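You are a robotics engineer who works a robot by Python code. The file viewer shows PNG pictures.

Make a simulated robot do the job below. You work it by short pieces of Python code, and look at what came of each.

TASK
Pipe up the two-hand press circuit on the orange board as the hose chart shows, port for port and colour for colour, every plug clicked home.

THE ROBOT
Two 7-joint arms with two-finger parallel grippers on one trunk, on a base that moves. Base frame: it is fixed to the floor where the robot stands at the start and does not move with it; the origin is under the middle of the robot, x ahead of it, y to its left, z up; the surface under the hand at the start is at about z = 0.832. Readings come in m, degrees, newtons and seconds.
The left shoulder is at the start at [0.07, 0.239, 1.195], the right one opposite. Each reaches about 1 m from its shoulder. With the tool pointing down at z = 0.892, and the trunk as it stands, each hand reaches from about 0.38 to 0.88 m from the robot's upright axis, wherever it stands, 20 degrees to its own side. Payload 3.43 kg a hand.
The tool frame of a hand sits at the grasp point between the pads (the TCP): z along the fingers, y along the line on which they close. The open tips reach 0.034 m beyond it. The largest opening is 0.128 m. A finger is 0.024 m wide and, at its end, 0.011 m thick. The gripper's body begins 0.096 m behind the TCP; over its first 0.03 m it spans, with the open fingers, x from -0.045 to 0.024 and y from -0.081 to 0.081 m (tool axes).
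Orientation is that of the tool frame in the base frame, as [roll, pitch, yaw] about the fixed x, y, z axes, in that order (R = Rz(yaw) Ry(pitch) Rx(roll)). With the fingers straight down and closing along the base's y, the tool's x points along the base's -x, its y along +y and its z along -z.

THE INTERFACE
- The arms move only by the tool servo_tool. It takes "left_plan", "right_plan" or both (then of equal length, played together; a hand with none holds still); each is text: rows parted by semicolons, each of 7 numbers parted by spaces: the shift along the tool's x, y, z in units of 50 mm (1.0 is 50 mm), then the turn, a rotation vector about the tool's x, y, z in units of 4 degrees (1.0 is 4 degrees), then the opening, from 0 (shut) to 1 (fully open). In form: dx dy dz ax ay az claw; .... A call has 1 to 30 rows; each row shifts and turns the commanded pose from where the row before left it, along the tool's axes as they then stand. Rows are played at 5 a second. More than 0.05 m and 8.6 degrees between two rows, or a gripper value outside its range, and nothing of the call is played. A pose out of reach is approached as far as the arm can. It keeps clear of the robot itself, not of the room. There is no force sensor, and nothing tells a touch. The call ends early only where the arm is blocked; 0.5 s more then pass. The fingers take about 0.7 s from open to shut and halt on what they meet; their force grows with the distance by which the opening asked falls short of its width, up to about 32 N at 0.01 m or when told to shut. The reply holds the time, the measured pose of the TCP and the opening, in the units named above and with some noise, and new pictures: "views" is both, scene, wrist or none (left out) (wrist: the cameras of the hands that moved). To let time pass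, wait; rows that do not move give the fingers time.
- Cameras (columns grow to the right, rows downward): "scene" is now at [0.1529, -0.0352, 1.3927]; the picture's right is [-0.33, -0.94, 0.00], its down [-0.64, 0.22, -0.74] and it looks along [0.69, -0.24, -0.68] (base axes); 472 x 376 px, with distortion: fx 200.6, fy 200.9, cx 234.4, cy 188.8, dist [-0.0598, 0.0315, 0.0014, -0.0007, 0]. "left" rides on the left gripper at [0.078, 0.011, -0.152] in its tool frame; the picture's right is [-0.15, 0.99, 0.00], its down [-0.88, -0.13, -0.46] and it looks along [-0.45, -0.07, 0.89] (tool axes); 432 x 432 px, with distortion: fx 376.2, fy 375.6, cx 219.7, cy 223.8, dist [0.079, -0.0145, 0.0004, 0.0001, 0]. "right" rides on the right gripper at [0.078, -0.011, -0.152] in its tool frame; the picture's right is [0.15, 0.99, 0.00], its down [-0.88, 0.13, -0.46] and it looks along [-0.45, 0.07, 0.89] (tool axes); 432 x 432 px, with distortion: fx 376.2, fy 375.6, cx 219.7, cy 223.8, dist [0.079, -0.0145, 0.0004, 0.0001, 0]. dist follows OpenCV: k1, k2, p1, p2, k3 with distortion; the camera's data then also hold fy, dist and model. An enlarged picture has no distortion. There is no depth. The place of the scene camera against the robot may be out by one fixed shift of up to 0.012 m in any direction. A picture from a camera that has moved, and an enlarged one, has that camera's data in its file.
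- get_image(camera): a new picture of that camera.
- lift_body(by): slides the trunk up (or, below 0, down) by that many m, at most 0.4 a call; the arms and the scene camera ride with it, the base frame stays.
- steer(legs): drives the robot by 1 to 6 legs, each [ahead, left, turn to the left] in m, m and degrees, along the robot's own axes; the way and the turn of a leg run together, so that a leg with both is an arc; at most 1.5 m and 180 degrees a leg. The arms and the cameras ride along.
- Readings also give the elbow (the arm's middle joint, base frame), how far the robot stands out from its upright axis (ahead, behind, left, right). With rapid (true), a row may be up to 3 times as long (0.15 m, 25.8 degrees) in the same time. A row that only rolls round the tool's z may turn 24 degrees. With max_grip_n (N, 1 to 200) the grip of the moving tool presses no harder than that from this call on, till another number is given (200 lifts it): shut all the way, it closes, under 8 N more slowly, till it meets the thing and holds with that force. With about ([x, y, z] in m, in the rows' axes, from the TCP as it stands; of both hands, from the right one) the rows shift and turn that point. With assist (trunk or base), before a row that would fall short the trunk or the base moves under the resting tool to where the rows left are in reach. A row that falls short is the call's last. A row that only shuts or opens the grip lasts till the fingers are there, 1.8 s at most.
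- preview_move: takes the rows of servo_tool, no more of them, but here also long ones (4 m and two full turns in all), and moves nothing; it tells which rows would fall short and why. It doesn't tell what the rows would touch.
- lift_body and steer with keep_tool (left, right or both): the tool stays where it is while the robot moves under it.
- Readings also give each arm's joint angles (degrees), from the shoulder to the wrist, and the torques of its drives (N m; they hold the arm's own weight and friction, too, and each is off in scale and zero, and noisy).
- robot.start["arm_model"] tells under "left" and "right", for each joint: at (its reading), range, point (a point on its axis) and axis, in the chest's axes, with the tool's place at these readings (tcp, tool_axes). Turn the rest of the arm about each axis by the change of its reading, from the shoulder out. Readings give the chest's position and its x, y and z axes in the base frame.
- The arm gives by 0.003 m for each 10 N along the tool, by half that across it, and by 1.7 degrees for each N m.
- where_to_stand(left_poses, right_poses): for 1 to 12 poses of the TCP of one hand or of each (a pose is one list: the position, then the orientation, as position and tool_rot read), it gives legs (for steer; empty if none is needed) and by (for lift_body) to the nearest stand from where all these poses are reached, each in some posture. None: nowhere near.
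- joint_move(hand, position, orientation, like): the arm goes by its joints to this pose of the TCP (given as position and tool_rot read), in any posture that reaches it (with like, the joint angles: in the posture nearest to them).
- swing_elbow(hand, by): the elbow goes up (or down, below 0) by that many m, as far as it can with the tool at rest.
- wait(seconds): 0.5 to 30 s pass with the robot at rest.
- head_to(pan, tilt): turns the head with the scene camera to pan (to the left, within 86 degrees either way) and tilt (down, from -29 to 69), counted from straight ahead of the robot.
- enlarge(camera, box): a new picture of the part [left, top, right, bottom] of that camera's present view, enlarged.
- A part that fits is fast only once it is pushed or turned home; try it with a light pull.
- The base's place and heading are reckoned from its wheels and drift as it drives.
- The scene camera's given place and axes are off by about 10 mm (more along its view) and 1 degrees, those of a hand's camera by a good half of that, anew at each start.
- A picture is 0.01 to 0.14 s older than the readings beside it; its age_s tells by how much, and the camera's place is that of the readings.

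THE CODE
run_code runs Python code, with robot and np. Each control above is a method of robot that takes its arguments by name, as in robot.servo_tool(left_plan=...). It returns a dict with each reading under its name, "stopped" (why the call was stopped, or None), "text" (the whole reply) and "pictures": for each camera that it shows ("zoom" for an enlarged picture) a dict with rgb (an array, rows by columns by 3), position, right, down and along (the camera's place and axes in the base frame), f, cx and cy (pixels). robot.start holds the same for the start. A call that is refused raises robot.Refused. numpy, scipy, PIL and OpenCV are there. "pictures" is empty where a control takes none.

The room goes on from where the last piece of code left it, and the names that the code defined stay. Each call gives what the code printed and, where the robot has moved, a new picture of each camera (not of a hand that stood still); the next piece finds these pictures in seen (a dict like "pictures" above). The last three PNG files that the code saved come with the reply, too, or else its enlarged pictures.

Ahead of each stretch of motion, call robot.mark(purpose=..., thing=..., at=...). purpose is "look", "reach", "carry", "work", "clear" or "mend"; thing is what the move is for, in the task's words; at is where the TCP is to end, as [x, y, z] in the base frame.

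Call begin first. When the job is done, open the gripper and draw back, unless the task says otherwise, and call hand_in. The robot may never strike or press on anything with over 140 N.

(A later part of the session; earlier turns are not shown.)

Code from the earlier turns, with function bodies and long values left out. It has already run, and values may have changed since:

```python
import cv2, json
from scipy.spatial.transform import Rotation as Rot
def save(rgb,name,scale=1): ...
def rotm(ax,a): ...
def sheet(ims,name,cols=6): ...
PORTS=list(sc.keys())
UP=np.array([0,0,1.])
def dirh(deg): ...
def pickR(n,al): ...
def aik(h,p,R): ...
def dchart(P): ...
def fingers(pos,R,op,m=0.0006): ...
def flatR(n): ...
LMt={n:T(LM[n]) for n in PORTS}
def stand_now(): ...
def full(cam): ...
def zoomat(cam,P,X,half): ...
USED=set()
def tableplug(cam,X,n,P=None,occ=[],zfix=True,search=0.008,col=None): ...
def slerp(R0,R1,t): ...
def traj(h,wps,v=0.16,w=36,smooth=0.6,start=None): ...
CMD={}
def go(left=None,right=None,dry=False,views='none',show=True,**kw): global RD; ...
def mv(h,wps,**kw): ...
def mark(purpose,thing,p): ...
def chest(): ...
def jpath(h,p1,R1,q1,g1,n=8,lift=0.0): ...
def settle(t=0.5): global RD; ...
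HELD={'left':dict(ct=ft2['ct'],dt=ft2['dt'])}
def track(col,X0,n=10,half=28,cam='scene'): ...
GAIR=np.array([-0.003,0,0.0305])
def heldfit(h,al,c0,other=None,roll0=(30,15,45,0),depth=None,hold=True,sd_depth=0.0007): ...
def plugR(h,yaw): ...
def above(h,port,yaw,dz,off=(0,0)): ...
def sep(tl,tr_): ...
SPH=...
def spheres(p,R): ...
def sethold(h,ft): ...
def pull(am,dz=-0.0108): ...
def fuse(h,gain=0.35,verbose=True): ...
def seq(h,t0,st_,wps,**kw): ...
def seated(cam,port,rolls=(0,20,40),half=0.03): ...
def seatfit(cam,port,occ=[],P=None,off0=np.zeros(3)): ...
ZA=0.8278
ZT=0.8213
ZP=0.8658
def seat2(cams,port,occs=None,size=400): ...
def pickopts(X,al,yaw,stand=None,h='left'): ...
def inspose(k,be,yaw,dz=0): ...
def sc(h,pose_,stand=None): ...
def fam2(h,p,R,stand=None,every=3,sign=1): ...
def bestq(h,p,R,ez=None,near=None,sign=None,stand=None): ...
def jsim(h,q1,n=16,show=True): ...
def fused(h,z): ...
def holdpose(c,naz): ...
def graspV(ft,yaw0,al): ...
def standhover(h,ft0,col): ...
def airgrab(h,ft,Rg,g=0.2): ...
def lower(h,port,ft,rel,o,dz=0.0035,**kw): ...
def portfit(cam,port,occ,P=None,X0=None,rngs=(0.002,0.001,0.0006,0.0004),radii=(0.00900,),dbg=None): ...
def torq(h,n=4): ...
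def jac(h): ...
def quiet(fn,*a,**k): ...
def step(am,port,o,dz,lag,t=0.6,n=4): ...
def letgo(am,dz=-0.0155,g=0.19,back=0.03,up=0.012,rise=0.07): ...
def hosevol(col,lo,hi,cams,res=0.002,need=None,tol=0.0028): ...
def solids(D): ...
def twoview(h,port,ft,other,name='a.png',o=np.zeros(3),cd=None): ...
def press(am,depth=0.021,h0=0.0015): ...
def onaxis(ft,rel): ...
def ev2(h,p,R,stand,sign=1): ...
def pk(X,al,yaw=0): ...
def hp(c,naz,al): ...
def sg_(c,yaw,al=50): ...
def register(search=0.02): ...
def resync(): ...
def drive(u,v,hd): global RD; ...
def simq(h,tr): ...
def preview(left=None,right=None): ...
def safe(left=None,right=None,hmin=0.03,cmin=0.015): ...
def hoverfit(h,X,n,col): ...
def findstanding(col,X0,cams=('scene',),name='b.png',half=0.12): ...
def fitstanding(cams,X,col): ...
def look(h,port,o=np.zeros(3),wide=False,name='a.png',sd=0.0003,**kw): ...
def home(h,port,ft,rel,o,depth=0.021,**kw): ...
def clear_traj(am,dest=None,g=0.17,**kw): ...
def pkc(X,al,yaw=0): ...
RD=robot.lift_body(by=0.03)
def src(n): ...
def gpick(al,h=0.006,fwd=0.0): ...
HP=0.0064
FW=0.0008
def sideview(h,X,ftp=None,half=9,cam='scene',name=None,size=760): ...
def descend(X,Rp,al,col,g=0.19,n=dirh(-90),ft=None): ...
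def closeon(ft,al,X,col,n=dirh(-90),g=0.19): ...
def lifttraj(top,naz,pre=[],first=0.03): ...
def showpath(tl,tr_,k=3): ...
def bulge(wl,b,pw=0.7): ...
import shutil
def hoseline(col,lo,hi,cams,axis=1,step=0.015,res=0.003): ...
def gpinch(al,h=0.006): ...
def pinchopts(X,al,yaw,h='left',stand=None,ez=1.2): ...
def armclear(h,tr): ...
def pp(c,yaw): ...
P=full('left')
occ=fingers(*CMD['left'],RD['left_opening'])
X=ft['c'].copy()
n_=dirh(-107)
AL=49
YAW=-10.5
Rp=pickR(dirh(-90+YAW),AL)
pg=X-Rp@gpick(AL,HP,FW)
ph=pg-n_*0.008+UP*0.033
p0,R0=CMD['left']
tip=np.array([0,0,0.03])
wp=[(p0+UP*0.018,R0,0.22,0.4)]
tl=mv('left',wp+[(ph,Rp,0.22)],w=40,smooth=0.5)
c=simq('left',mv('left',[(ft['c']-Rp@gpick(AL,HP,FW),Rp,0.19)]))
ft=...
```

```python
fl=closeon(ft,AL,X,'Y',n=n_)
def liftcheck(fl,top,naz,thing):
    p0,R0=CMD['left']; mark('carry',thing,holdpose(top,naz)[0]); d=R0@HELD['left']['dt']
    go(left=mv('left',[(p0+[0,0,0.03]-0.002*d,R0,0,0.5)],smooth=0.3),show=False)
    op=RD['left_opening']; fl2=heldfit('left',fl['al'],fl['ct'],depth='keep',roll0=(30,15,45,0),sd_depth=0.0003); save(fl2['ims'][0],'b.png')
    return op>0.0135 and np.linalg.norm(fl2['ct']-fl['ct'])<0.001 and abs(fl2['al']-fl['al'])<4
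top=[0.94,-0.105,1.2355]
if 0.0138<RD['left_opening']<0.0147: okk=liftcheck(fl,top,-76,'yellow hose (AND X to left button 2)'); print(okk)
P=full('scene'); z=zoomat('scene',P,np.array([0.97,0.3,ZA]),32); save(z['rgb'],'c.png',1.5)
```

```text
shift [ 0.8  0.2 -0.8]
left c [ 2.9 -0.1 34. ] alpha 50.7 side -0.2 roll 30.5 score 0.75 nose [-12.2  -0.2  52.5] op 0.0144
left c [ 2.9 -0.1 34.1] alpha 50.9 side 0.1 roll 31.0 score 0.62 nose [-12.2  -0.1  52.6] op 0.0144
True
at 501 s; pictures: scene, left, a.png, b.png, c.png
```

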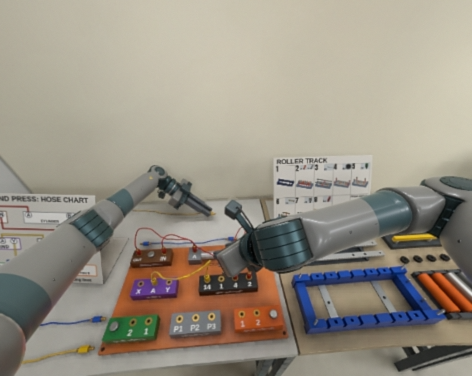

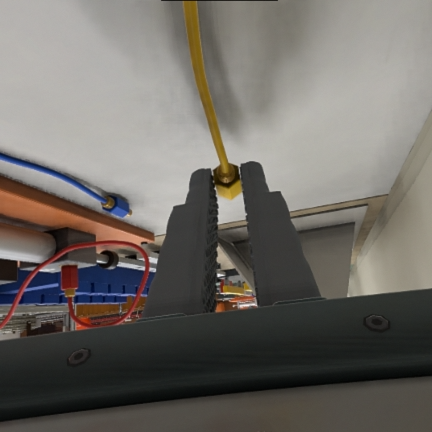

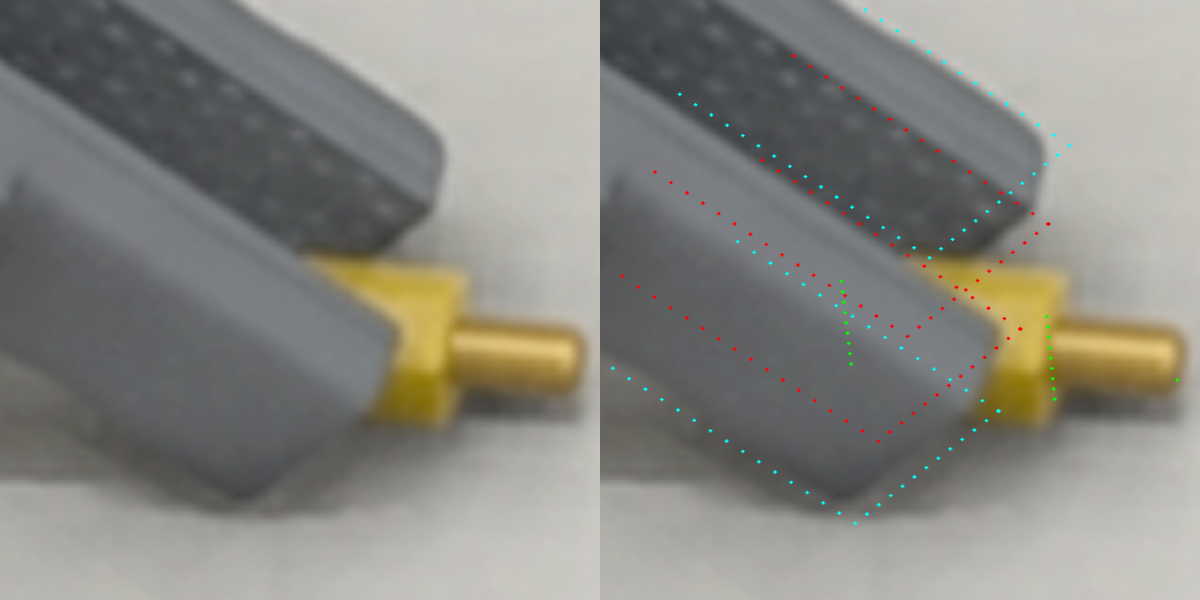

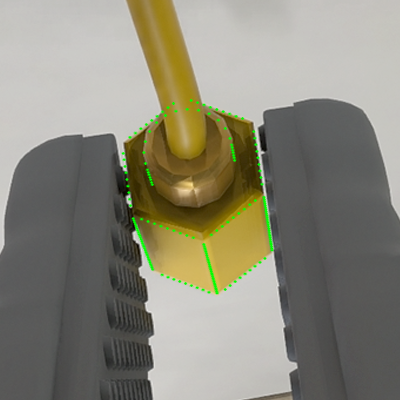

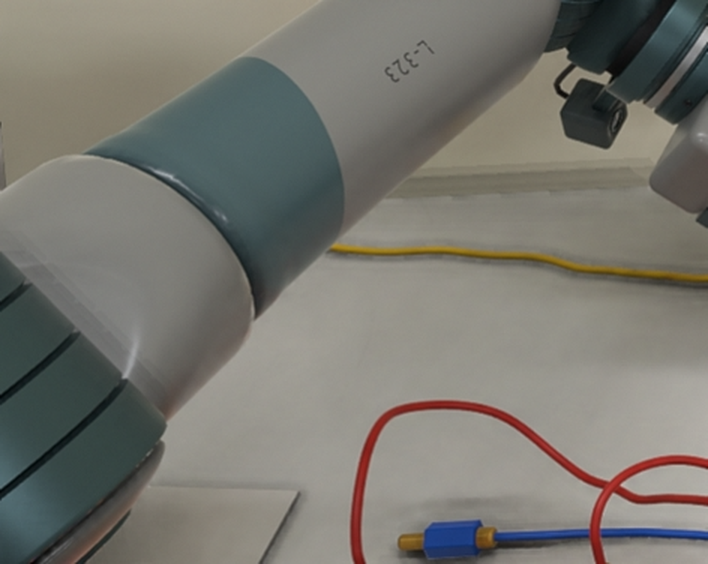

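```python
tl=lifttraj(top,-76,first=0)
if safe(left=tl,cmin=0.012):
    go(left=tl); settle(1.0); print(RD['left_opening'])
    X=findstanding('Y',np.array([0.92,-0.03,0.845]),half=0.09)
    fs=fitstanding(['scene'],X,'Y'); save(fs['ims'][0],'a.png')
```

```text
hand-hand min 0.265 at 15; chart/wall [0.021 0.401] [0 0]
  sim left ok True clear 0.024 end q [79, 39, -49, 78, -83, 76, 153] elbow [0.66 0.28 1.25] max dq 6
  preview 28 rows: every row is in reach
  left at [ 0.9325 -0.0806  1.2591] err mm [-1.7  0.7 -0.2] deg [-0.13 -0.21 -0.06] op 0.0144 q [79, 40, -49, 80, -83, 75, 154] elb [0.66 0.29 1.25]
0.0144
  blobs [[1.019, -0.106, 0.845]]
  standing [ 0.9339 -0.0427  0.8452] d [ 0.052 -0.045 -0.998] tilt 3.9 scores [np.float64(0.69), np.float64(0.7), np.float64(0.7), np.float64(0.71), np.float64(0.7)]
at 512 s; pictures: scene, left, b.png, a.png
```

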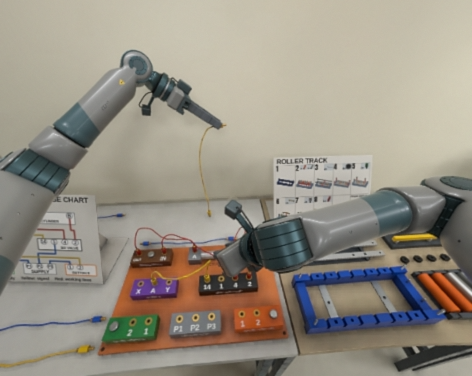

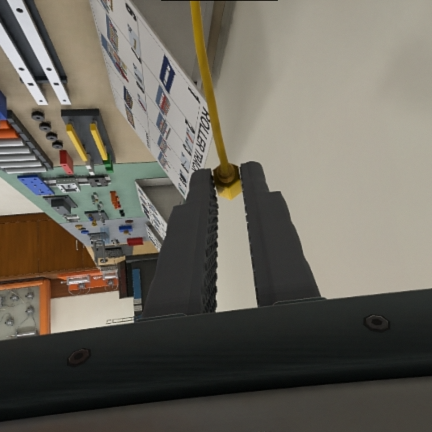

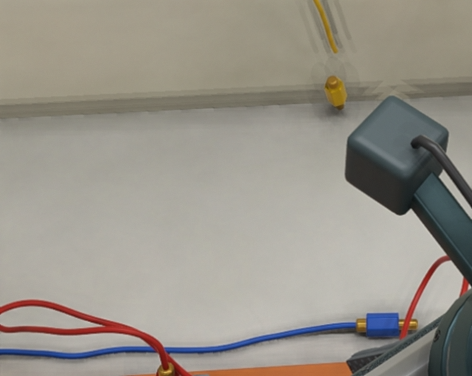

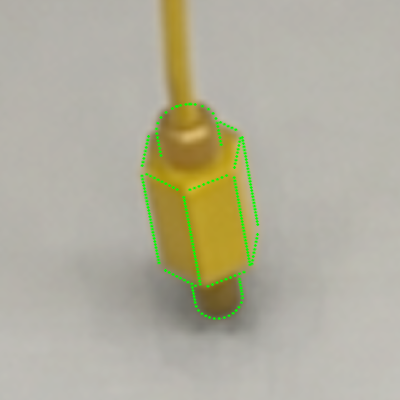

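```python
mid,amp,z=track('Y',np.array([0.945,-0.05,0.845]),n=5); save(z['rgb'],'a.png')
```

```text
t 514.1 mid [ 0.9299 -0.0437  0.845 ] amp mm [0.1 0.  0. ]
at 514 s; pictures: scene, a.png
```

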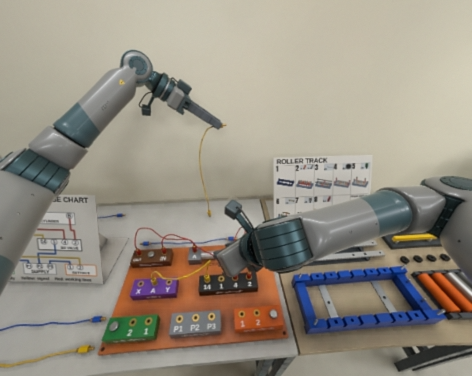

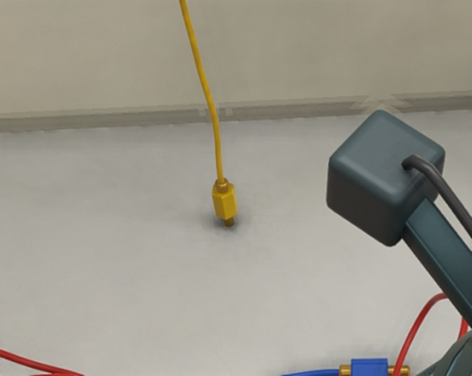

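```python
fs=fitstanding(['scene'],mid,'Y')
for y0 in (-15,15,45):
    Rg=graspV(fs,y0,50); pg=fs['c']-Rg@GAIR; print(ev2('right',pg,Rg,stand_now()))
Rg=graspV(fs,15,50); pg=fs['c']-Rg@GAIR; ph=pg-Rg[:,2]*0.022
p0,R0=CMD['right']
tr_=mv('right',[(np.array([0.70,-0.10,1.04]),slerp(R0,Rg,0.4),0.22),(ph-Rg[:,2]*0.07+UP*0.03,Rg,0.22),(ph,Rg,0.2,0.7)],v=0.18)
print(safe(right=tr_)); save(fs['ims'][0],'a.png')
```

```text
standing [ 0.9339 -0.043   0.8452] d [ 0.047 -0.048 -0.998] tilt 3.9 scores [np.float64(0.7), np.float64(0.71), np.float64(0.71), np.float64(0.71), np.float64(0.7)]
  grasp yaw -38.9 tool z [ 0.54 -0.44 -0.72]
(-99, None)
  grasp yaw 21.1 tool z [ 0.64  0.19 -0.75]
(np.float64(13.505887891528886), array([  66.667 ,   -9.4941,  -91.5808,   54.6177, -141.8295,   47.3967,   45.0021]))
  grasp yaw 21.1 tool z [ 0.64  0.19 -0.75]
(np.float64(13.505887891528886), array([  66.667 ,   -9.4941,  -91.5808,   54.6177, -141.8295,   47.3967,   45.0021]))
  grasp yaw 21.1 tool z [ 0.64  0.19 -0.75]
  hand-hand min 0.113 at 9; chart/wall [0.053 0.108] [ 0 14]
  sim right ok True clear 0.133 end q [71, -7, -98, 62, -139, 48, 53] elbow [ 0.55 -0.36  1.15] max dq 7
  preview 15 rows: every row is in reach
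True
at 514 s; pictures: scene, a.png
```

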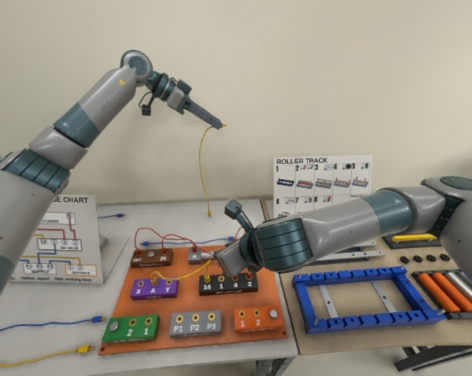

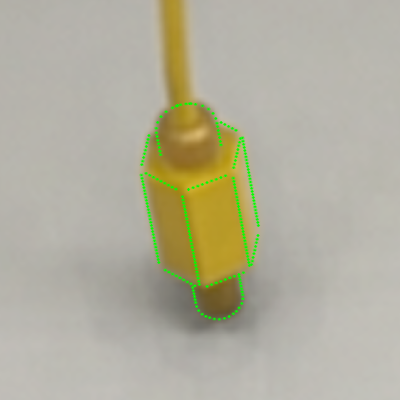

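```python
mark('reach','other plug of the second yellow hose',pg); go(right=tr_); settle(); fuse('right',0.5)
ft=standhover('right',fs,'Y'); save(ft['im'],'a.png')
```

```text
right at [ 0.9028 -0.0519  0.8891] err mm [0.2 0.3 2.7] deg [-0.11 -0.09  0.07] op 0.0255 q [72, -6, -99, 65, -140, 49, 55] elb [ 0.56 -0.36  1.16]
  fuse right cam [0.2 0.4 2.7] read [-0.  -1.   1.1] deg [-0.11 -0.08  0.07]
  plug [ 0.9335 -0.0417  0.8449] d [ 0.0512 -0.0474 -0.9976] in tool c [-3.7 -1.6 53.5] alpha 50.2 side -0.0 roll 4.6 score 0.73
at 518 s; pictures: scene, right, a.png
```

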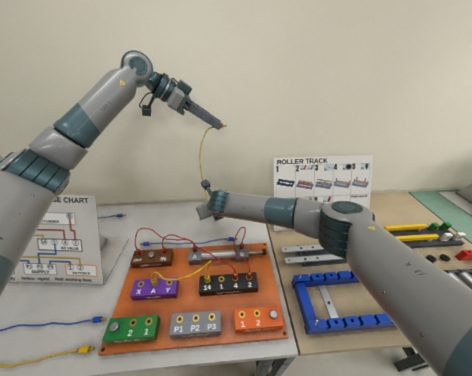

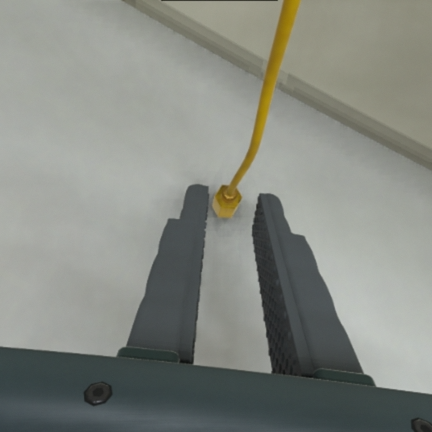

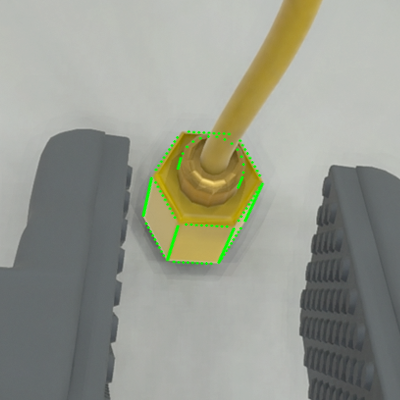

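```python
Rg=graspV(ft,20,50); fr=airgrab('right',ft,Rg); save(fr['ims'][0],'a.png')
fl=heldfit('left',HELD['left']['al'],HELD['left']['ct'],depth='keep',roll0=(30,15,45,0),sd_depth=0.0003); sethold('left',fl)
for port,h,yaws in (('X','left',(-100,-90,-80,-70)),('L2','right',(40,50,60,70)),('L2','left',(-110,-90)),('X','right',(10,20,30))):
    for y in yaws:
        p,R=above(h,port,y,-0.014); e=ev2(h,p,R,stand_now()); print(port,h,y,round(e[0],1),None if e[1] is None else e[1].round(),'chart',(dchart(spheres(p,R))-SPH[:,3]).min().round(3))
```

```text
grasp yaw 25.8 tool z [ 0.62  0.24 -0.75]
right c [-3.8 -0.  29.6] alpha 49.6 side 0.2 roll 0.2 score 0.62 nose [-19.3   0.1  47.8] op 0.0128
right c [-3.8 -0.  29.6] alpha 49.5 side 0.2 roll 0.2 score 0.62 nose [-19.3   0.1  47.8] op 0.0128
left c [ 2.9 -0.1 34.1] alpha 50.9 side -0.0 roll 31.1 score 0.60 nose [-12.3  -0.2  52.6] op 0.0144
X left -100 23.2 [-10.  55.   8. 112. -87.  86. -70.] chart 0.037
X left -90 27.3 [-19.  61.   8. 117. -86.  71. -62.] chart 0.044
X left -80 20.6 [-31.  71.   8. 121. -86.  51. -52.] chart 0.056
X left -70 -99 None chart 0.071
L2 right 40 6.4 [  53.  -16. -104.  110. -163.   86.   71.] chart 0.198
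L2 right 50 10.0 [  56.  -13. -104.  111. -158.   78.   63.] chart 0.198
L2 right 60 13.9 [  51.   -9.  -97.  111. -155.   73.   45.] chart 0.198
L2 right 70 16.1 [  50.   -7.  -93.  109. -147.   68.   30.] chart 0.198
L2 left -110 18.9 [-30.  66.  10. 125. -82.  72. -76.] chart 0.118
L2 left -90 -99 None chart 0.136
X right 10 -99 None chart 0.135
X right 20 0.9 [  55.  -22.  -99.   92. -162.   88.   80.] chart 0.135
X right 30 5.2 [  50.  -18.  -94.   95. -164.   83.   65.] chart 0.135
at 522 s; pictures: scene, right, a.png
```

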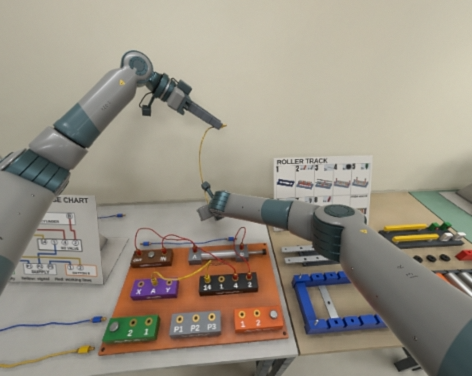

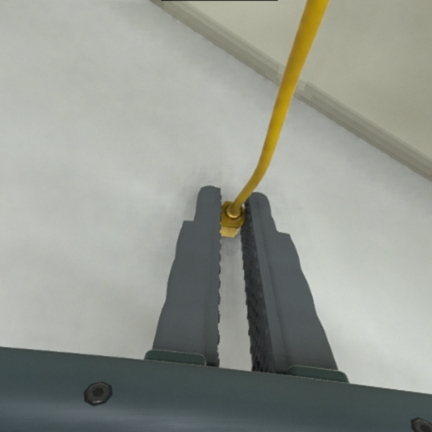

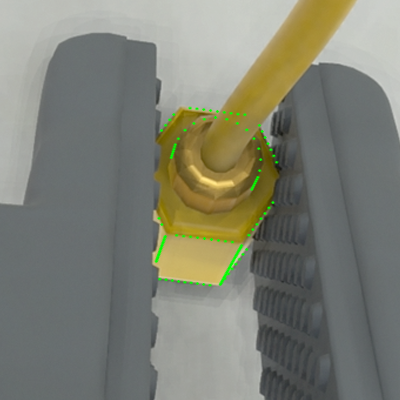

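```python
def skew(v): return np.array([[0,-v[2],v[1]],[v[2],0,-v[0]],[-v[1],v[0],0]])
def floorz(x):
    z=np.where((x[:,0]>0.46)&(x[:,0]<0.78)&(abs(x[:,1])<0.25),0.835,ZT)
    for uu,v0,v1 in ((0.728,0.08,0.23),(0.728,-0.2,0.02),(0.618,0.045,0.19),(0.618,-0.205,-0.017),(0.511,0.08,0.22),(0.511,-0.09,0.055),(0.511,-0.25,-0.115)):
        z=np.where((x[:,0]>uu-0.035)&(x[:,0]<uu+0.015)&(x[:,1]>v0)&(x[:,1]<v1),ZP,z)
    return z+0.002
class Rod:
    def __init__(s,L,Lg=0.1,gam=0.75,N=18): s.L=L; s.N=N; s.l=L/N; s.w=1/Lg**3; s.gam=gam
    def init(s,xa,Ra,xb):
        # from a horizontal exit at xa, bend down to xb without twist
        t0=Ra[:,2]; ax=np.cross(t0,-UP); a=np.arccos(-t0[2]); ax/=np.linalg.norm(ax)
        s.R=np.array([Rot.from_rotvec(ax*a*(1-np.exp(-(i+.5)*s.l/0.04))).as_matrix()@Ra for i in range(s.N)]); return Rot.from_rotvec(ax*a).as_matrix()@Ra
    def pos(s,xa): return xa+np.r_[np.zeros((1,3)),np.cumsum(s.l*s.R[:,:,2],0)]
    def relax(s,xa,Ra,xb,Rb,it=12,lam=1.5e3,sph=None):
        N=s.N; l=s.l; Lap=2*np.eye(N)-np.eye(N,k=1)-np.eye(N,k=-1); Lap[0,0]=Lap[-1,-1]=3; Kb=np.kron(Lap,np.eye(3))/l; tri_=np.tril(np.ones((N,N))); ke=3e6
        for _ in range(it):
            Rs=np.r_[[Ra],s.R,[Rb]]; Th=Rot.from_matrix(Rs[1:]@Rs[:-1].transpose(0,2,1)).as_rotvec(); tm=Rs[1:,:,2]+Rs[:-1,:,2]; tm/=np.linalg.norm(tm,axis=1)[:,None]
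            tw=(Th*tm).sum(1); M=(Th+(s.gam-1)*tw[:,None]*tm)/l; M[0]*=2; M[-1]*=2; s.tw=np.degrees(tw.sum())
            x=s.pos(xa)[1:]; f=np.zeros((N,3)); f[:,2]-=s.w*l; K=np.full((N,3),lam*l/0.02)
            pen=np.clip(floorz(x)-x[:,2],0,0.004); f[:,2]+=2e4*pen; K[:,2]+=2e4*(pen>0)
            if sph is not None:
                d=x[:,None]-sph[None,:,:3]; r=np.linalg.norm(d,axis=2); pn=np.clip(sph[:,3]-r,0,0.01); pn[:2]=0; pn[-3:]=0; f+=(1e4*pn[:,:,None]*d/r[:,:,None]).sum(1); K+=1e4*(pn.sum(1)>0)[:,None]
            f[-1]+=ke*(xb-x[-1]); K[-1]+=ke; t=s.R[:,:,2]; F=np.cumsum(f[::-1],0)[::-1]
            tau=(M[1:]-M[:-1]+l*np.cross(t,F)).ravel(); B=np.array([-l*skew(v) for v in t]); J=(tri_[:,None,:,None]*B.transpose(1,0,2)[None]).reshape(3*N,3*N)
            H=Kb+J.T@(K.ravel()[:,None]*J)+np.kron(np.diag(l*np.clip((F*t).sum(1),0,None)),np.eye(3)); d=np.linalg.solve(H,tau).reshape(N,3); d*=min(1,0.25/abs(d).max())
            s.R=Rot.from_rotvec(d).as_matrix()@s.R
        return s.pos(xa)
def endframe(h,p,R,H=None):
    H=H or HELD[h]; d=R@H['dt']; d/=np.linalg.norm(d); y=R[:,1]-(R[:,1]@d)*d; y/=np.linalg.norm(y); t=-d if h=='left' else d
    return p+R@H['ct']-d*0.0175,np.c_[np.cross(y,t),y,t]
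def rodstart(L,pl_,pr_,Lg):
    rod=Rod(L,Lg); xa,Ra=endframe('left',*pl_[:2]); xb,Rb=endframe('right',*pr_[:2]); Rf=rod.init(xa,Ra,xb); e=Rb.T@Rf; rod.off=rotm([0,0,1],np.arctan2(e[1,0],e[0,0])); rod.relax(xa,Ra,xb,Rb@rod.off,it=60); return rod
def rodrun(rod,tl,tr_,it=6,hands=True):
    import copy; rod=copy.deepcopy(rod); out=[]
    for i in range(max(len(tl),len(tr_))):
        a=tl[min(i,len(tl)-1)]; b=tr_[min(i,len(tr_)-1)]; xa,Ra=endframe('left',*a[:2]); xb,Rb=endframe('right',*b[:2])
        sph=np.r_[np.c_[spheres(*a[:2]),SPH[:,3]][2:],np.c_[spheres(*b[:2]),SPH[:,3]][2:]] if hands else None
        out.append(rod.relax(xa,Ra,xb,Rb@rod.off,it=it,sph=sph))
    return rod,out
# replay of the first yellow hose
import time; t0_=time.time()
a0=holdpose([0.94,-0.105,1.2355],-76); b0=sg_([0.9126,-0.0275,0.8451],13.9)
a1=above('left','A',-62,0.17,(0.09,0.04)); a2=above('left','A',-62,0.06,(0.03,0.03)); a3=above('left','A',-62,-0.013); b3=above('right','V14',15,-0.013)
ta=traj('left',[a1+(0,5.0),a2+(0,1.2),a2+(0,3),a3+(0,2),a3+(0,6)],start=a0); tb=traj('right',[above('right','V14',15,0.12,(0.21,-0.025))+(0,3.1),above('right','V14',15,0.13,(0.08,-0.02))+(0,1.5),b3+(0,3)],start=b0)
for Lg in (0.08,0.1,0.12,0.15):
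    rod=rodstart(0.402,a0,b0,Lg); r2,out=rodrun(rod,ta,tb,hands=False); print(Lg,'tw',round(r2.tw),'wait',out[36][[4,9,14]].round(2).tolist(),'\n   end',out[-1][[2,4,6,9,12,14,16]].round(2).tolist())
print(time.time()-t0_)
```

```text
0.08 tw -108 wait [[0.72, 0.15, 1.0], [0.75, 0.09, 0.93], [0.68, 0.0, 0.95]] 
   end [[0.64, 0.13, 0.93], [0.68, 0.15, 0.93], [0.72, 0.14, 0.9], [0.73, 0.08, 0.88], [0.7, 0.03, 0.89], [0.67, 0.0, 0.92], [0.64, -0.03, 0.93]]
0.1 tw -210 wait [[0.68, 0.13, 1.05], [0.72, 0.04, 1.06], [0.67, -0.03, 1.0]] 
   end [[0.62, 0.12, 0.94], [0.63, 0.12, 0.98], [0.64, 0.1, 1.02], [0.66, 0.05, 1.04], [0.66, -0.01, 1.01], [0.64, -0.03, 0.98], [0.63, -0.04, 0.94]]
0.12 tw -213 wait [[0.65, 0.13, 1.05], [0.66, 0.03, 1.09], [0.64, -0.04, 1.01]] 
   end [[0.61, 0.12, 0.94], [0.61, 0.11, 0.98], [0.61, 0.09, 1.02], [0.62, 0.04, 1.05], [0.63, -0.02, 1.02], [0.63, -0.04, 0.98], [0.62, -0.05, 0.94]]
0.15 tw -213 wait [[0.65, 0.13, 1.05], [0.65, 0.03, 1.09], [0.64, -0.04, 1.01]] 
   end [[0.61, 0.12, 0.94], [0.61, 0.11, 0.98], [0.61, 0.09, 1.02], [0.62, 0.04, 1.05], [0.63, -0.02, 1.02], [0.63, -0.04, 0.98], [0.62, -0.05, 0.94]]
3.3535501956939697
at 522 s; pictures: none, as the robot has not moved
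```

```python
def plotrod(outs,name='a.png',extra=None,idx=None):
    S=1300; im=np.full((720,1400,3),255,np.uint8)
    top_=lambda x:np.c_[400-x[:,1]*S,700-(x[:,0]-0.45)*S].astype(np.int32); side=lambda x:np.c_[820+(x[:,0]-0.45)*S*0.9,700-(x[:,2]-0.8)*S].astype(np.int32)
    for k in PORTS:
        for f_ in (top_,side): q=f_(LMt[k][None])[0]; cv2.circle(im,tuple(map(int,q)),8,(0,0,0),-1 if k in USED else 1)
        q=top_(LMt[k][None])[0]; cv2.putText(im,k,(int(q[0])-12,int(q[1])+26),0,0.5,(0,0,0),1)
    cols=[(200,0,0),(0,150,0),(0,0,220),(200,120,0),(160,0,160),(0,150,150),(90,90,90)]
    for j,x in enumerate(outs):
        for f_ in (top_,side): cv2.polylines(im,[f_(x)],False,cols[j%7],2,cv2.LINE_AA)
    save(im,name)
YL,YR=-85,58
pl1,Rl1=above('left','X',YL,0.24,(0.04,0.03)); pl,Rl=above('left','X',YL,0.06,(0.0,0.06))
C_,c_=chest(); s=aik('left',(pl1-c_)@C_,C_.T@Rl1); s=s[(s[:,5]>0)&(s[:,8]>0.2)&(s[:,1]<110)&(s[:,9]+c_[2]>1.05)&(s[:,4]<0)]
print(np.c_[s[:,:7],100*(s[:,9]+c_[2])].round().astype(int))
```

```text
[[  17   55   26  119  -74  113  -32  108]
 [  14   59   25  119  -73  108  -34  109]
 [  11   62   24  119  -72  104  -35  111]
 [   7   66   24  119  -70   99  -37  113]
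 [   3   69   25  119  -69   95  -38  115]
 [  -2   73   26  119  -67   90  -40  118]
 [  -8   76   29  119  -65   86  -42  120]
 [ -18   79   35  119  -63   82  -44  122]
 [ -33   82   47  119  -61   78  -46  125]
 [ -60   84   70  119  -59   74  -49  127]
 [ 162  101 -145  119  -63   82  -44  122]
 [ 147   98 -133  119  -61   78  -46  125]
 [ 120   96 -110  119  -59   74  -49  127]
 [  82   96  -75  119  -56   70  -52  130]
 [  53   98  -49  119  -53   66  -54  133]
 [  36  100  -36  119  -50   62  -58  135]
 [  26  104  -30  119  -47   59  -61  138]
 [  20  107  -27  119  -43   56  -65  141]]
at 522 s; pictures: none, as the robot has not moved
```

```python
ql=s[np.argmin(abs(s[:,:7]-[53,98,-49,119,-53,66,-54]).sum(1)),:7]
wl=jpath('left',pl1,Rl1,ql,0.0,n=10)
tl=mv('left',bulge(wl,[0.015,0.06,0.05])+[(pl1+[-0.02,0.02,-0.05],Rl,0,0.8),(pl,Rl,0,1.6)],w=40)
pr,Rr=above('right','L2',YR,0.02); p0,R0=CMD['right']; T_=len(tl)*0.2-0.6; print(T_)
def rp(c,yaw): R=plugR('right',yaw); return np.array(c)-R@HELD['right']['ct'],R,0.0
tr_=mv('right',[(p0+[-0.003,-0.01,0.06],R0,0,1.3),rp([0.82,-0.07,1.04],28)+(1.7,),rp([0.66,-0.04,1.12],35)+(1.6,),rp([0.50,0.07,1.10],50)+(T_-6.5,),(above('right','L2',YR,0.07,(-0.01,-0.01))[0],Rr,0,1.3),(pr,Rr,0,0.8)])
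sep(tl,tr_); safe(tl,tr_); showpath(tl,tr_,4)
def finish(h,port,yaw,st,dz=-0.013,t=2.0): return traj(h,[above(h,port,yaw,0.02)+(0,t*0.6),above(h,port,yaw,dz)+(0,t*0.4)],start=st[:2])
res=[]
for Lg in (0.09,0.11):
    rod=rodstart(0.40,CMD['left'],CMD['right'],Lg); r2,out=rodrun(rod,tl,tr_); fr_=finish('right','L2',YR,tr_[-1]); fl_=finish('left','X',YL,tl[-1])
    r3,o3=rodrun(r2,[tl[-1]],fr_); r4,o4=rodrun(r3,fl_+[fl_[-1]]*20,[fr_[-1]]); print(Lg,round(rod.tw),round(r2.tw),round(r4.tw)); res+=[out[len(out)*2//3],o3[-1],o4[-1]]
plotrod(res)
```

```text
7.200000000000001
  sep [0.39 0.39 0.39 0.38 0.38 0.37 0.37 0.36 0.35 0.34 0.32 0.31 0.3  0.29 0.28 0.27 0.26 0.25 0.24 0.24 0.23 0.23 0.23 0.23 0.22 0.22 0.21 0.2  0.2  0.2  0.2
 0.19 0.18 0.17 0.16 0.15 0.15 0.14 0.14 0.13 0.13 0.13 0.13]
  hand-hand min 0.100 at 41; chart/wall [0.055 0.095] [0 0]
  sim left ok True clear 0.091 end q [29, 100, -62, 118, -51, 40, -80] elbow [0.36 0.54 1.34] max dq 11
  sim right ok True clear 0.118 end q [74, -15, -110, 114, -149, 65, 73] elbow [ 0.56 -0.3   1.17] max dq 4
  preview 43 rows: every row is in reach
0 l c [ 0.94 -0.1   1.24] hose dir [-0.2  1.   0. ] z [ 0.2 -0.8 -0.6] | r c [ 0.93 -0.04  0.85] hose dir [-0.   0.1  1. ] z [ 0.6  0.2 -0.7]
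4 l c [ 0.91 -0.02  1.26] hose dir [0.1 1.  0.1] z [ 0.2 -0.7 -0.6] | r c [ 0.93 -0.05  0.88] hose dir [-0.   0.1  1. ] z [ 0.6  0.2 -0.7]
8 l c [0.87 0.05 1.25] hose dir [0.3 0.9 0.3] z [ 0.2 -0.7 -0.7] | r c [ 0.92 -0.05  0.92] hose dir [-0.  0.  1.] z [ 0.6  0.3 -0.7]
12 l c [0.82 0.09 1.23] hose dir [0.5 0.7 0.5] z [ 0.2 -0.7 -0.7] | r c [ 0.87 -0.06  0.98] hose dir [-0.  0.  1.] z [ 0.6  0.3 -0.8]
16 l c [0.77 0.13 1.2 ] hose dir [0.5 0.4 0.8] z [ 0.1 -0.7 -0.7] | r c [ 0.81 -0.07  1.04] hose dir [-0.  0.  1.] z [ 0.6  0.3 -0.8]
20 l c [0.72 0.16 1.17] hose dir [0.3 0.2 0.9] z [ 0.1 -0.7 -0.7] | r c [ 0.74 -0.05  1.08] hose dir [-0.  0.  1.] z [ 0.6  0.3 -0.8]
24 l c [0.66 0.19 1.13] hose dir [0. 0. 1.] z [ 0.1 -0.6 -0.8] | r c [ 0.65 -0.03  1.12] hose dir [0. 0. 1.] z [ 0.5  0.4 -0.8]
28 l c [0.64 0.21 1.08] hose dir [-0. -0.  1.] z [ 0.1 -0.6 -0.8] | r c [0.55 0.04 1.11] hose dir [-0. -0.  1.] z [ 0.5  0.5 -0.8]
32 l c [0.63 0.22 1.02] hose dir [ 0. -0.  1.] z [ 0.1 -0.6 -0.8] | r c [0.5  0.09 1.05] hose dir [0. 0. 1.] z [ 0.4  0.5 -0.8]
36 l c [0.62 0.22 0.96] hose dir [ 0. -0.  1.] z [ 0.1 -0.6 -0.8] | r c [0.5  0.14 0.97] hose dir [-0. -0.  1.] z [ 0.3  0.5 -0.8]
40 l c [0.62 0.22 0.95] hose dir [ 0. -0.  1.] z [ 0.1 -0.6 -0.8] | r c [0.51 0.15 0.92] hose dir [0. 0. 1.] z [ 0.3  0.6 -0.8]
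0.09 0 -114 127
0.11 -1 -300 197
at 522 s; pictures: scene, a.png
```

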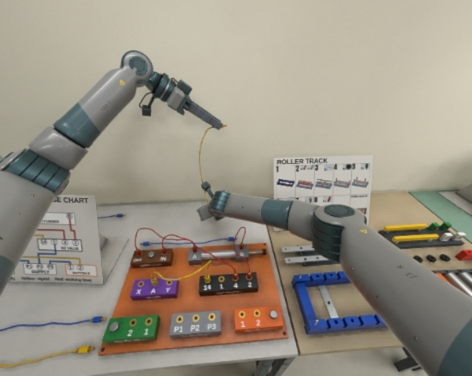

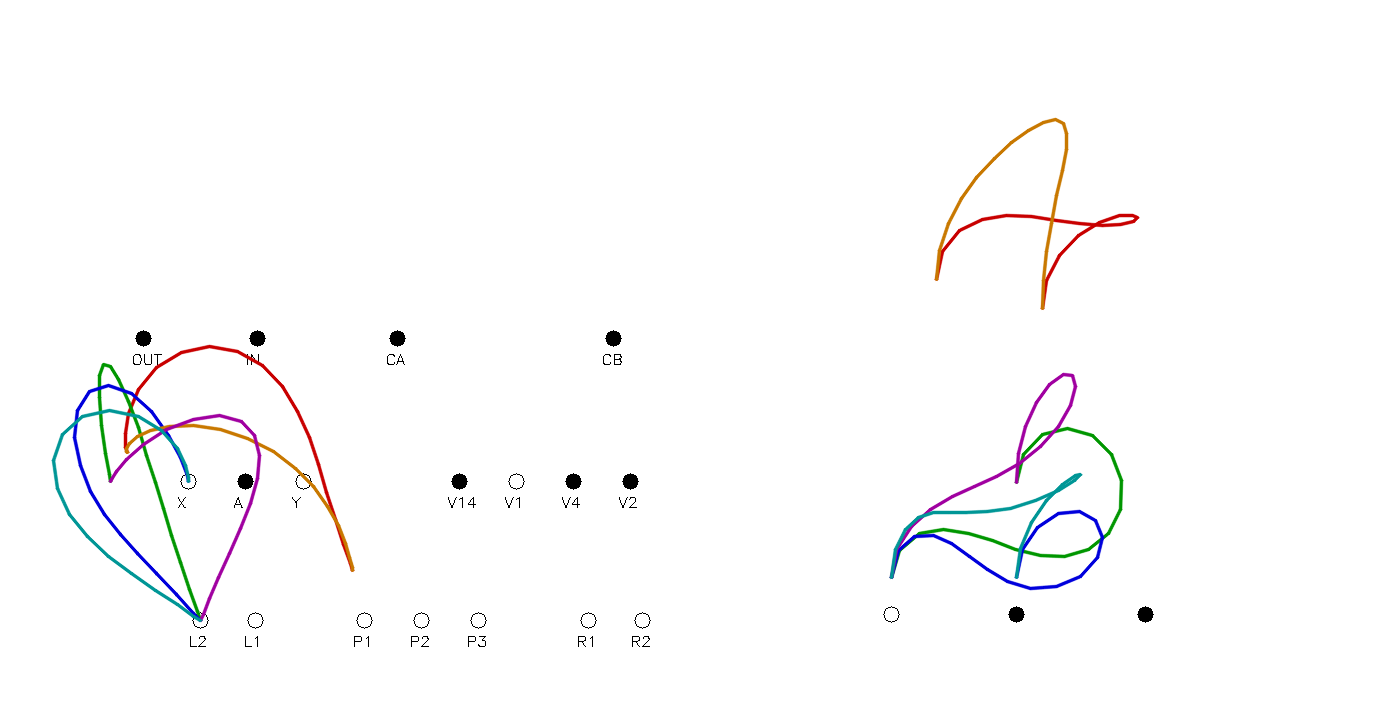

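```python
mark('carry','yellow hose to left button port 2 and AND port X',pr); go(left=tl,right=tr_); settle(); fuse('right',0.5); fuse('left',0.5)
ft,rel,o=look('right','L2')
z=zoomat('scene',full('scene'),np.array([0.57,0.15,0.93]),55); save(z['rgb'],'b.png',1.6)
```

```text
left at [0.6153 0.2449 0.9741] err mm [-0.5 -1.2 -0.2] deg [-0.11  0.   -0.13] op 0.0144 q [30, 100, -62, 120, -52, 39, -79] elb [0.36 0.54 1.34]
  right at [0.5027 0.1405 0.9338] err mm [ 0.3  1.  -0.9] deg [-0.03  0.21 -0.02] op 0.0128 q [75, -15, -110, 115, -149, 66, 74] elb [ 0.56 -0.29  1.17]
  fuse right cam [ 0.4  1.  -1. ] read [-0.  -0.3 -0.6] deg [-0.04  0.23 -0.04]
  fuse left cam [-0.3 -1.2 -0.1] read [ 0.1  0.6 -0.5] deg [-0.11  0.02 -0.11]
   right c [-3.8 -0.  29.6] alpha 49.8 side 0.2 roll 59.3 score 0.48 op 0.0128
   rings [('X', 1.0, 0.94), ('L2', 0.33, 0.91), ('L1', 0.28, 0.99)] res [-0.   0.1  0.4  0.3 -0.4 -0.4] sd [0.22 0.11 0.42]
   board [-0.3  0.2 -1. ] NOSE rel port mm [ 0.57  0.82 20.01] axis tilt [-0.1  0.2]
at 532 s; pictures: scene, right, left, a.png, b.png
```

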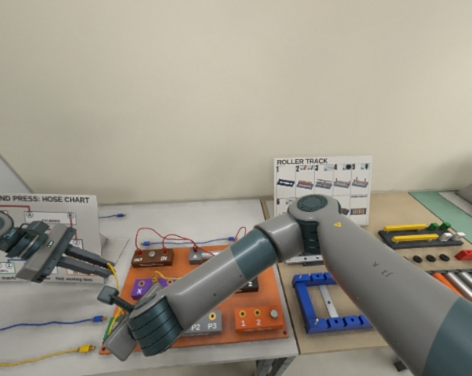

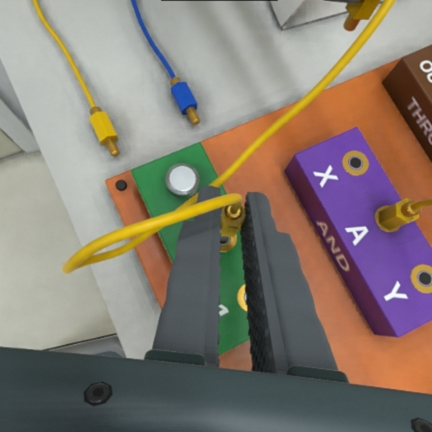

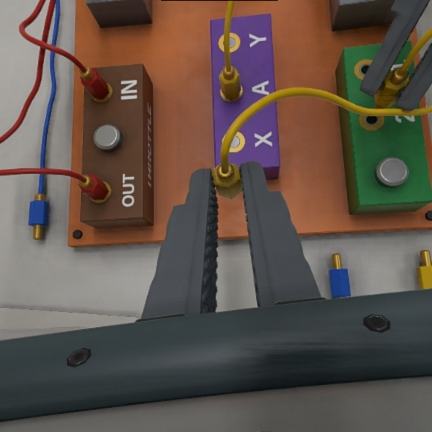

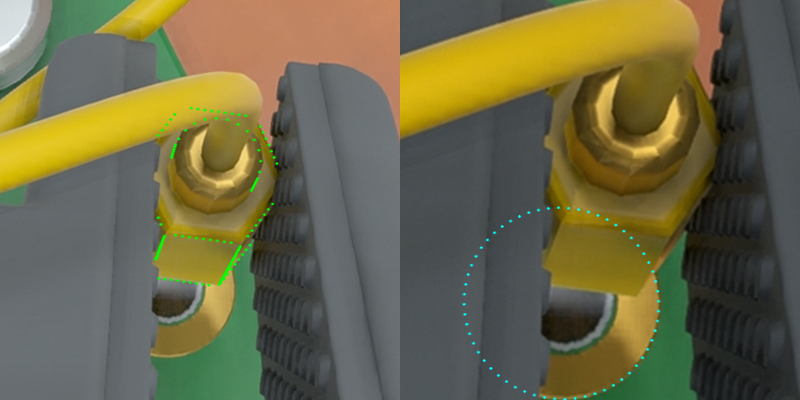

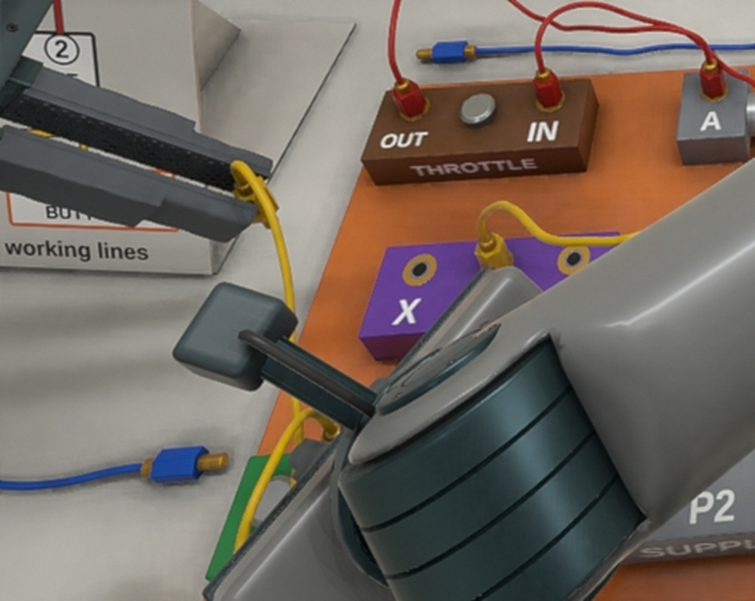

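```python
g_=hoseline('Y',(0.40,0.12,0.84),(0.62,0.26,1.05),['left','right'],axis=0,step=0.012,res=0.002)
zl=zoomat('left',full('left'),LMt['L2']+[0,0.01,0.04],60); zr=zoomat('right',full('right'),LMt['L2']+[-0.02,0.03,0.04],110)
sheet([cv2.resize(zl['rgb'],(600,600)),cv2.resize(zr['rgb'],(600,600))],'a.png',2)
```

```text
[0.492 0.168 0.906] min [0.486 0.166 0.896] max [0.494 0.172 0.918] 77
   [0.504 0.146 0.914] min [0.496 0.136 0.866] max [0.506 0.174 0.956] 517
   [0.512 0.156 0.912] min [0.508 0.142 0.86 ] max [0.518 0.176 0.978] 1529
   [0.522 0.171 0.938] min [0.52  0.152 0.878] max [0.53  0.18  0.982] 576
   [0.534 0.178 0.938] min [0.532 0.172 0.926] max [0.542 0.182 0.966] 118
   [0.55  0.18  0.948] min [0.544 0.178 0.938] max [0.554 0.184 0.958] 93
   [0.56  0.182 0.96 ] min [0.556 0.178 0.948] max [0.566 0.184 0.972] 90
   [0.574 0.186 0.974] min [0.568 0.18  0.96 ] max [0.578 0.196 0.99 ] 135
   [0.584 0.19  0.982] min [0.58  0.184 0.97 ] max [0.59  0.194 0.988] 103
   [0.594 0.192 0.98 ] min [0.592 0.192 0.976] max [0.6   0.196 0.982] 10
   [0.614 0.21  0.928] min [0.61 0.12 0.88] max [0.614 0.222 0.954] 225
   [0.616 0.212 0.936] min [0.616 0.12  0.88 ] max [0.618 0.224 0.96 ] 238
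at 532 s; pictures: a.png
```

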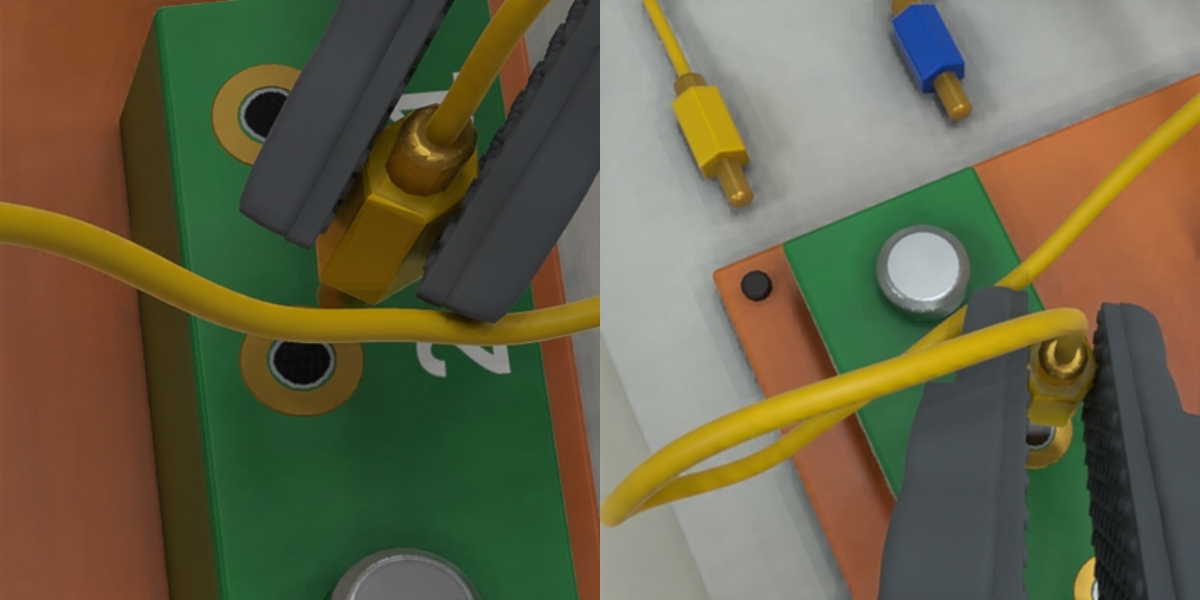

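```python
ft,rel,o=lower('right','L2',ft,rel,o,name='b.png')
zl=zoomat('left',full('left'),LMt['L2']+[0,0.01,0.03],60); zr=zoomat('right',full('right'),LMt['L2']+[-0.02,0.03,0.03],110)
sheet([cv2.resize(zl['rgb'],(600,600)),cv2.resize(zr['rgb'],(600,600))],'a.png',2)
```

```text
right c [-3.8 -0.1 29.6] alpha 49.5 side -0.1 roll 59.9 score 0.43 op 0.0128
   rings [('X', 1.0, 0.96), ('L2', 0.32, 0.92)] res [-0.  -0.1  0.   0.2] sd [0.29 0.13 0.48]
   board [-0.8  1.3 -0.8] NOSE rel port mm [0.34 0.14 3.98] axis tilt [-0.1  0.1]
at 534 s; pictures: scene, right, b.png, a.png
```

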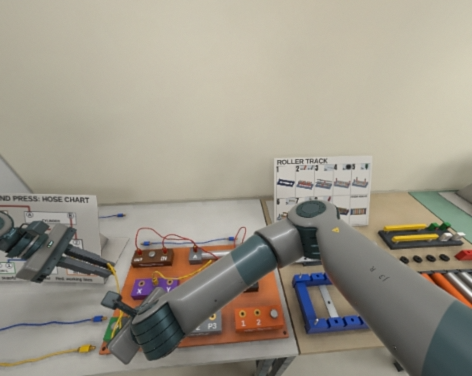

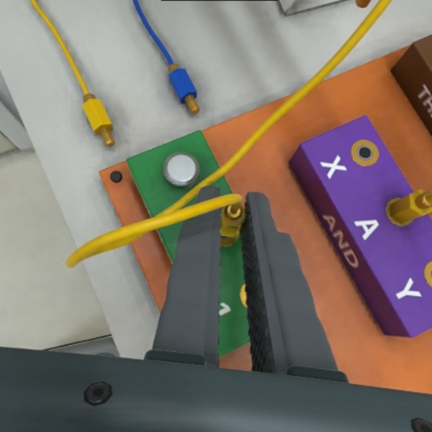

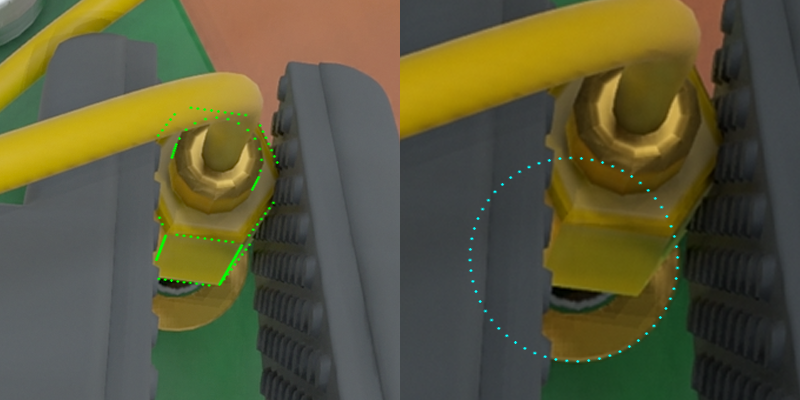

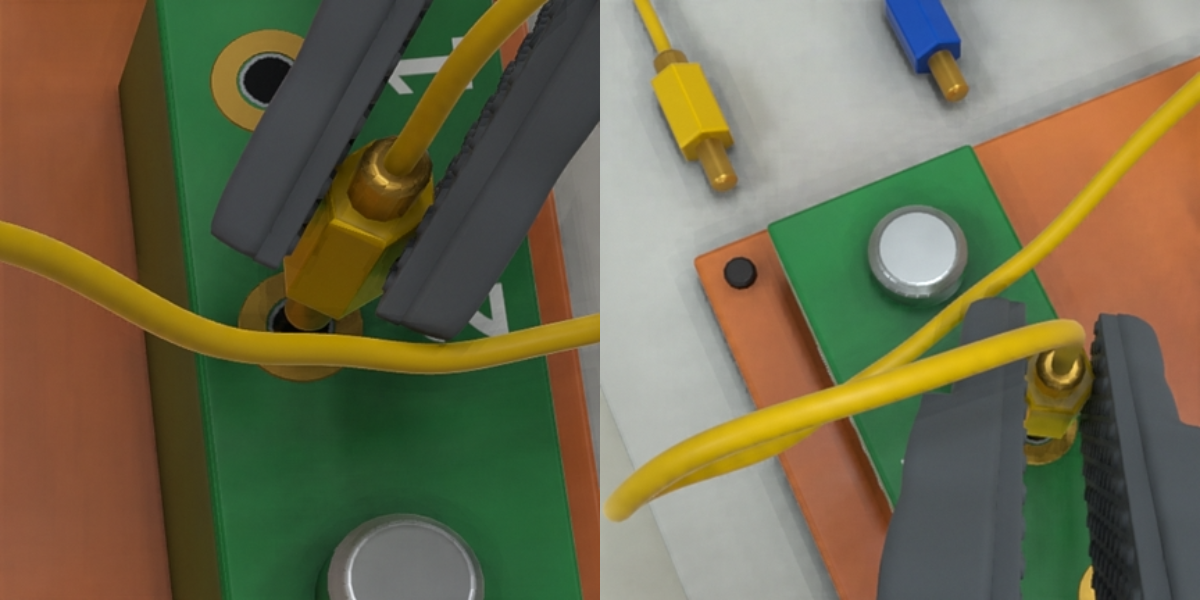

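```python
am,o,ok=home('right','L2',ft,rel,o)
shutil.copy('a.png','b.png')
ft=quiet(heldfit,'right',HELD['right']['al'],HELD['right']['ct'],depth='keep',roll0=(HELD['right']['roll'],),sd_depth=0.0003)
r_=twoview('right','L2',ft,'left',o=o)
```

```text
right c [-3.7  0.  29.6] alpha 49.4 side 0.0 roll 58.5 score 0.43 op 0.0128
   rings [('X', 1.0, 0.97), ('L2', 0.22, 0.95)] res [ 0.  -0.4 -0.1  1.4] sd [0.34 0.16 0.5 ]
   board [-2.  -0.5 -0.7] NOSE rel port mm [  0.33   0.14 -13.54] axis tilt [0.5 0.1]
   depth if on the port axis -12.5 mm (view 16 deg)
   right c [-3.7  0.  29.6] alpha 49.4 side -0.0 roll 58.8 score 0.42 op 0.0128
   rings [('X', 1.0, 0.97), ('L2', 0.22, 0.97)] res [ 0.1 -0.3 -0.1  0.8] sd [0.33 0.15 0.5 ]
   board [-1.1  0.4 -1.3] NOSE rel port mm [  0.2    0.14 -13.33] axis tilt [-0.1 -0.2]
   depth if on the port axis -12.4 mm (view 16 deg)
   rose mm [0.2 0.2]
PRESSED
   rings [('X', 1.0, 0.68), ('Y', 1.0, 0.84), ('L1', 1.0, 0.59)] res [-0.4  0.   0.5  0.3 -0.1 -0.4] sd [0.08 0.19 0.3 ]
   offsets [-1.   0.4 -1.3] [-0.7 -1.7 -0.2]
   two views: NOSE rel mm [  0.11   0.14 -12.9 ] tilt [-0.1 -0.1] score 0.39 shift along ray -0.4
at 539 s; pictures: scene, right, b.png, a.png
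```

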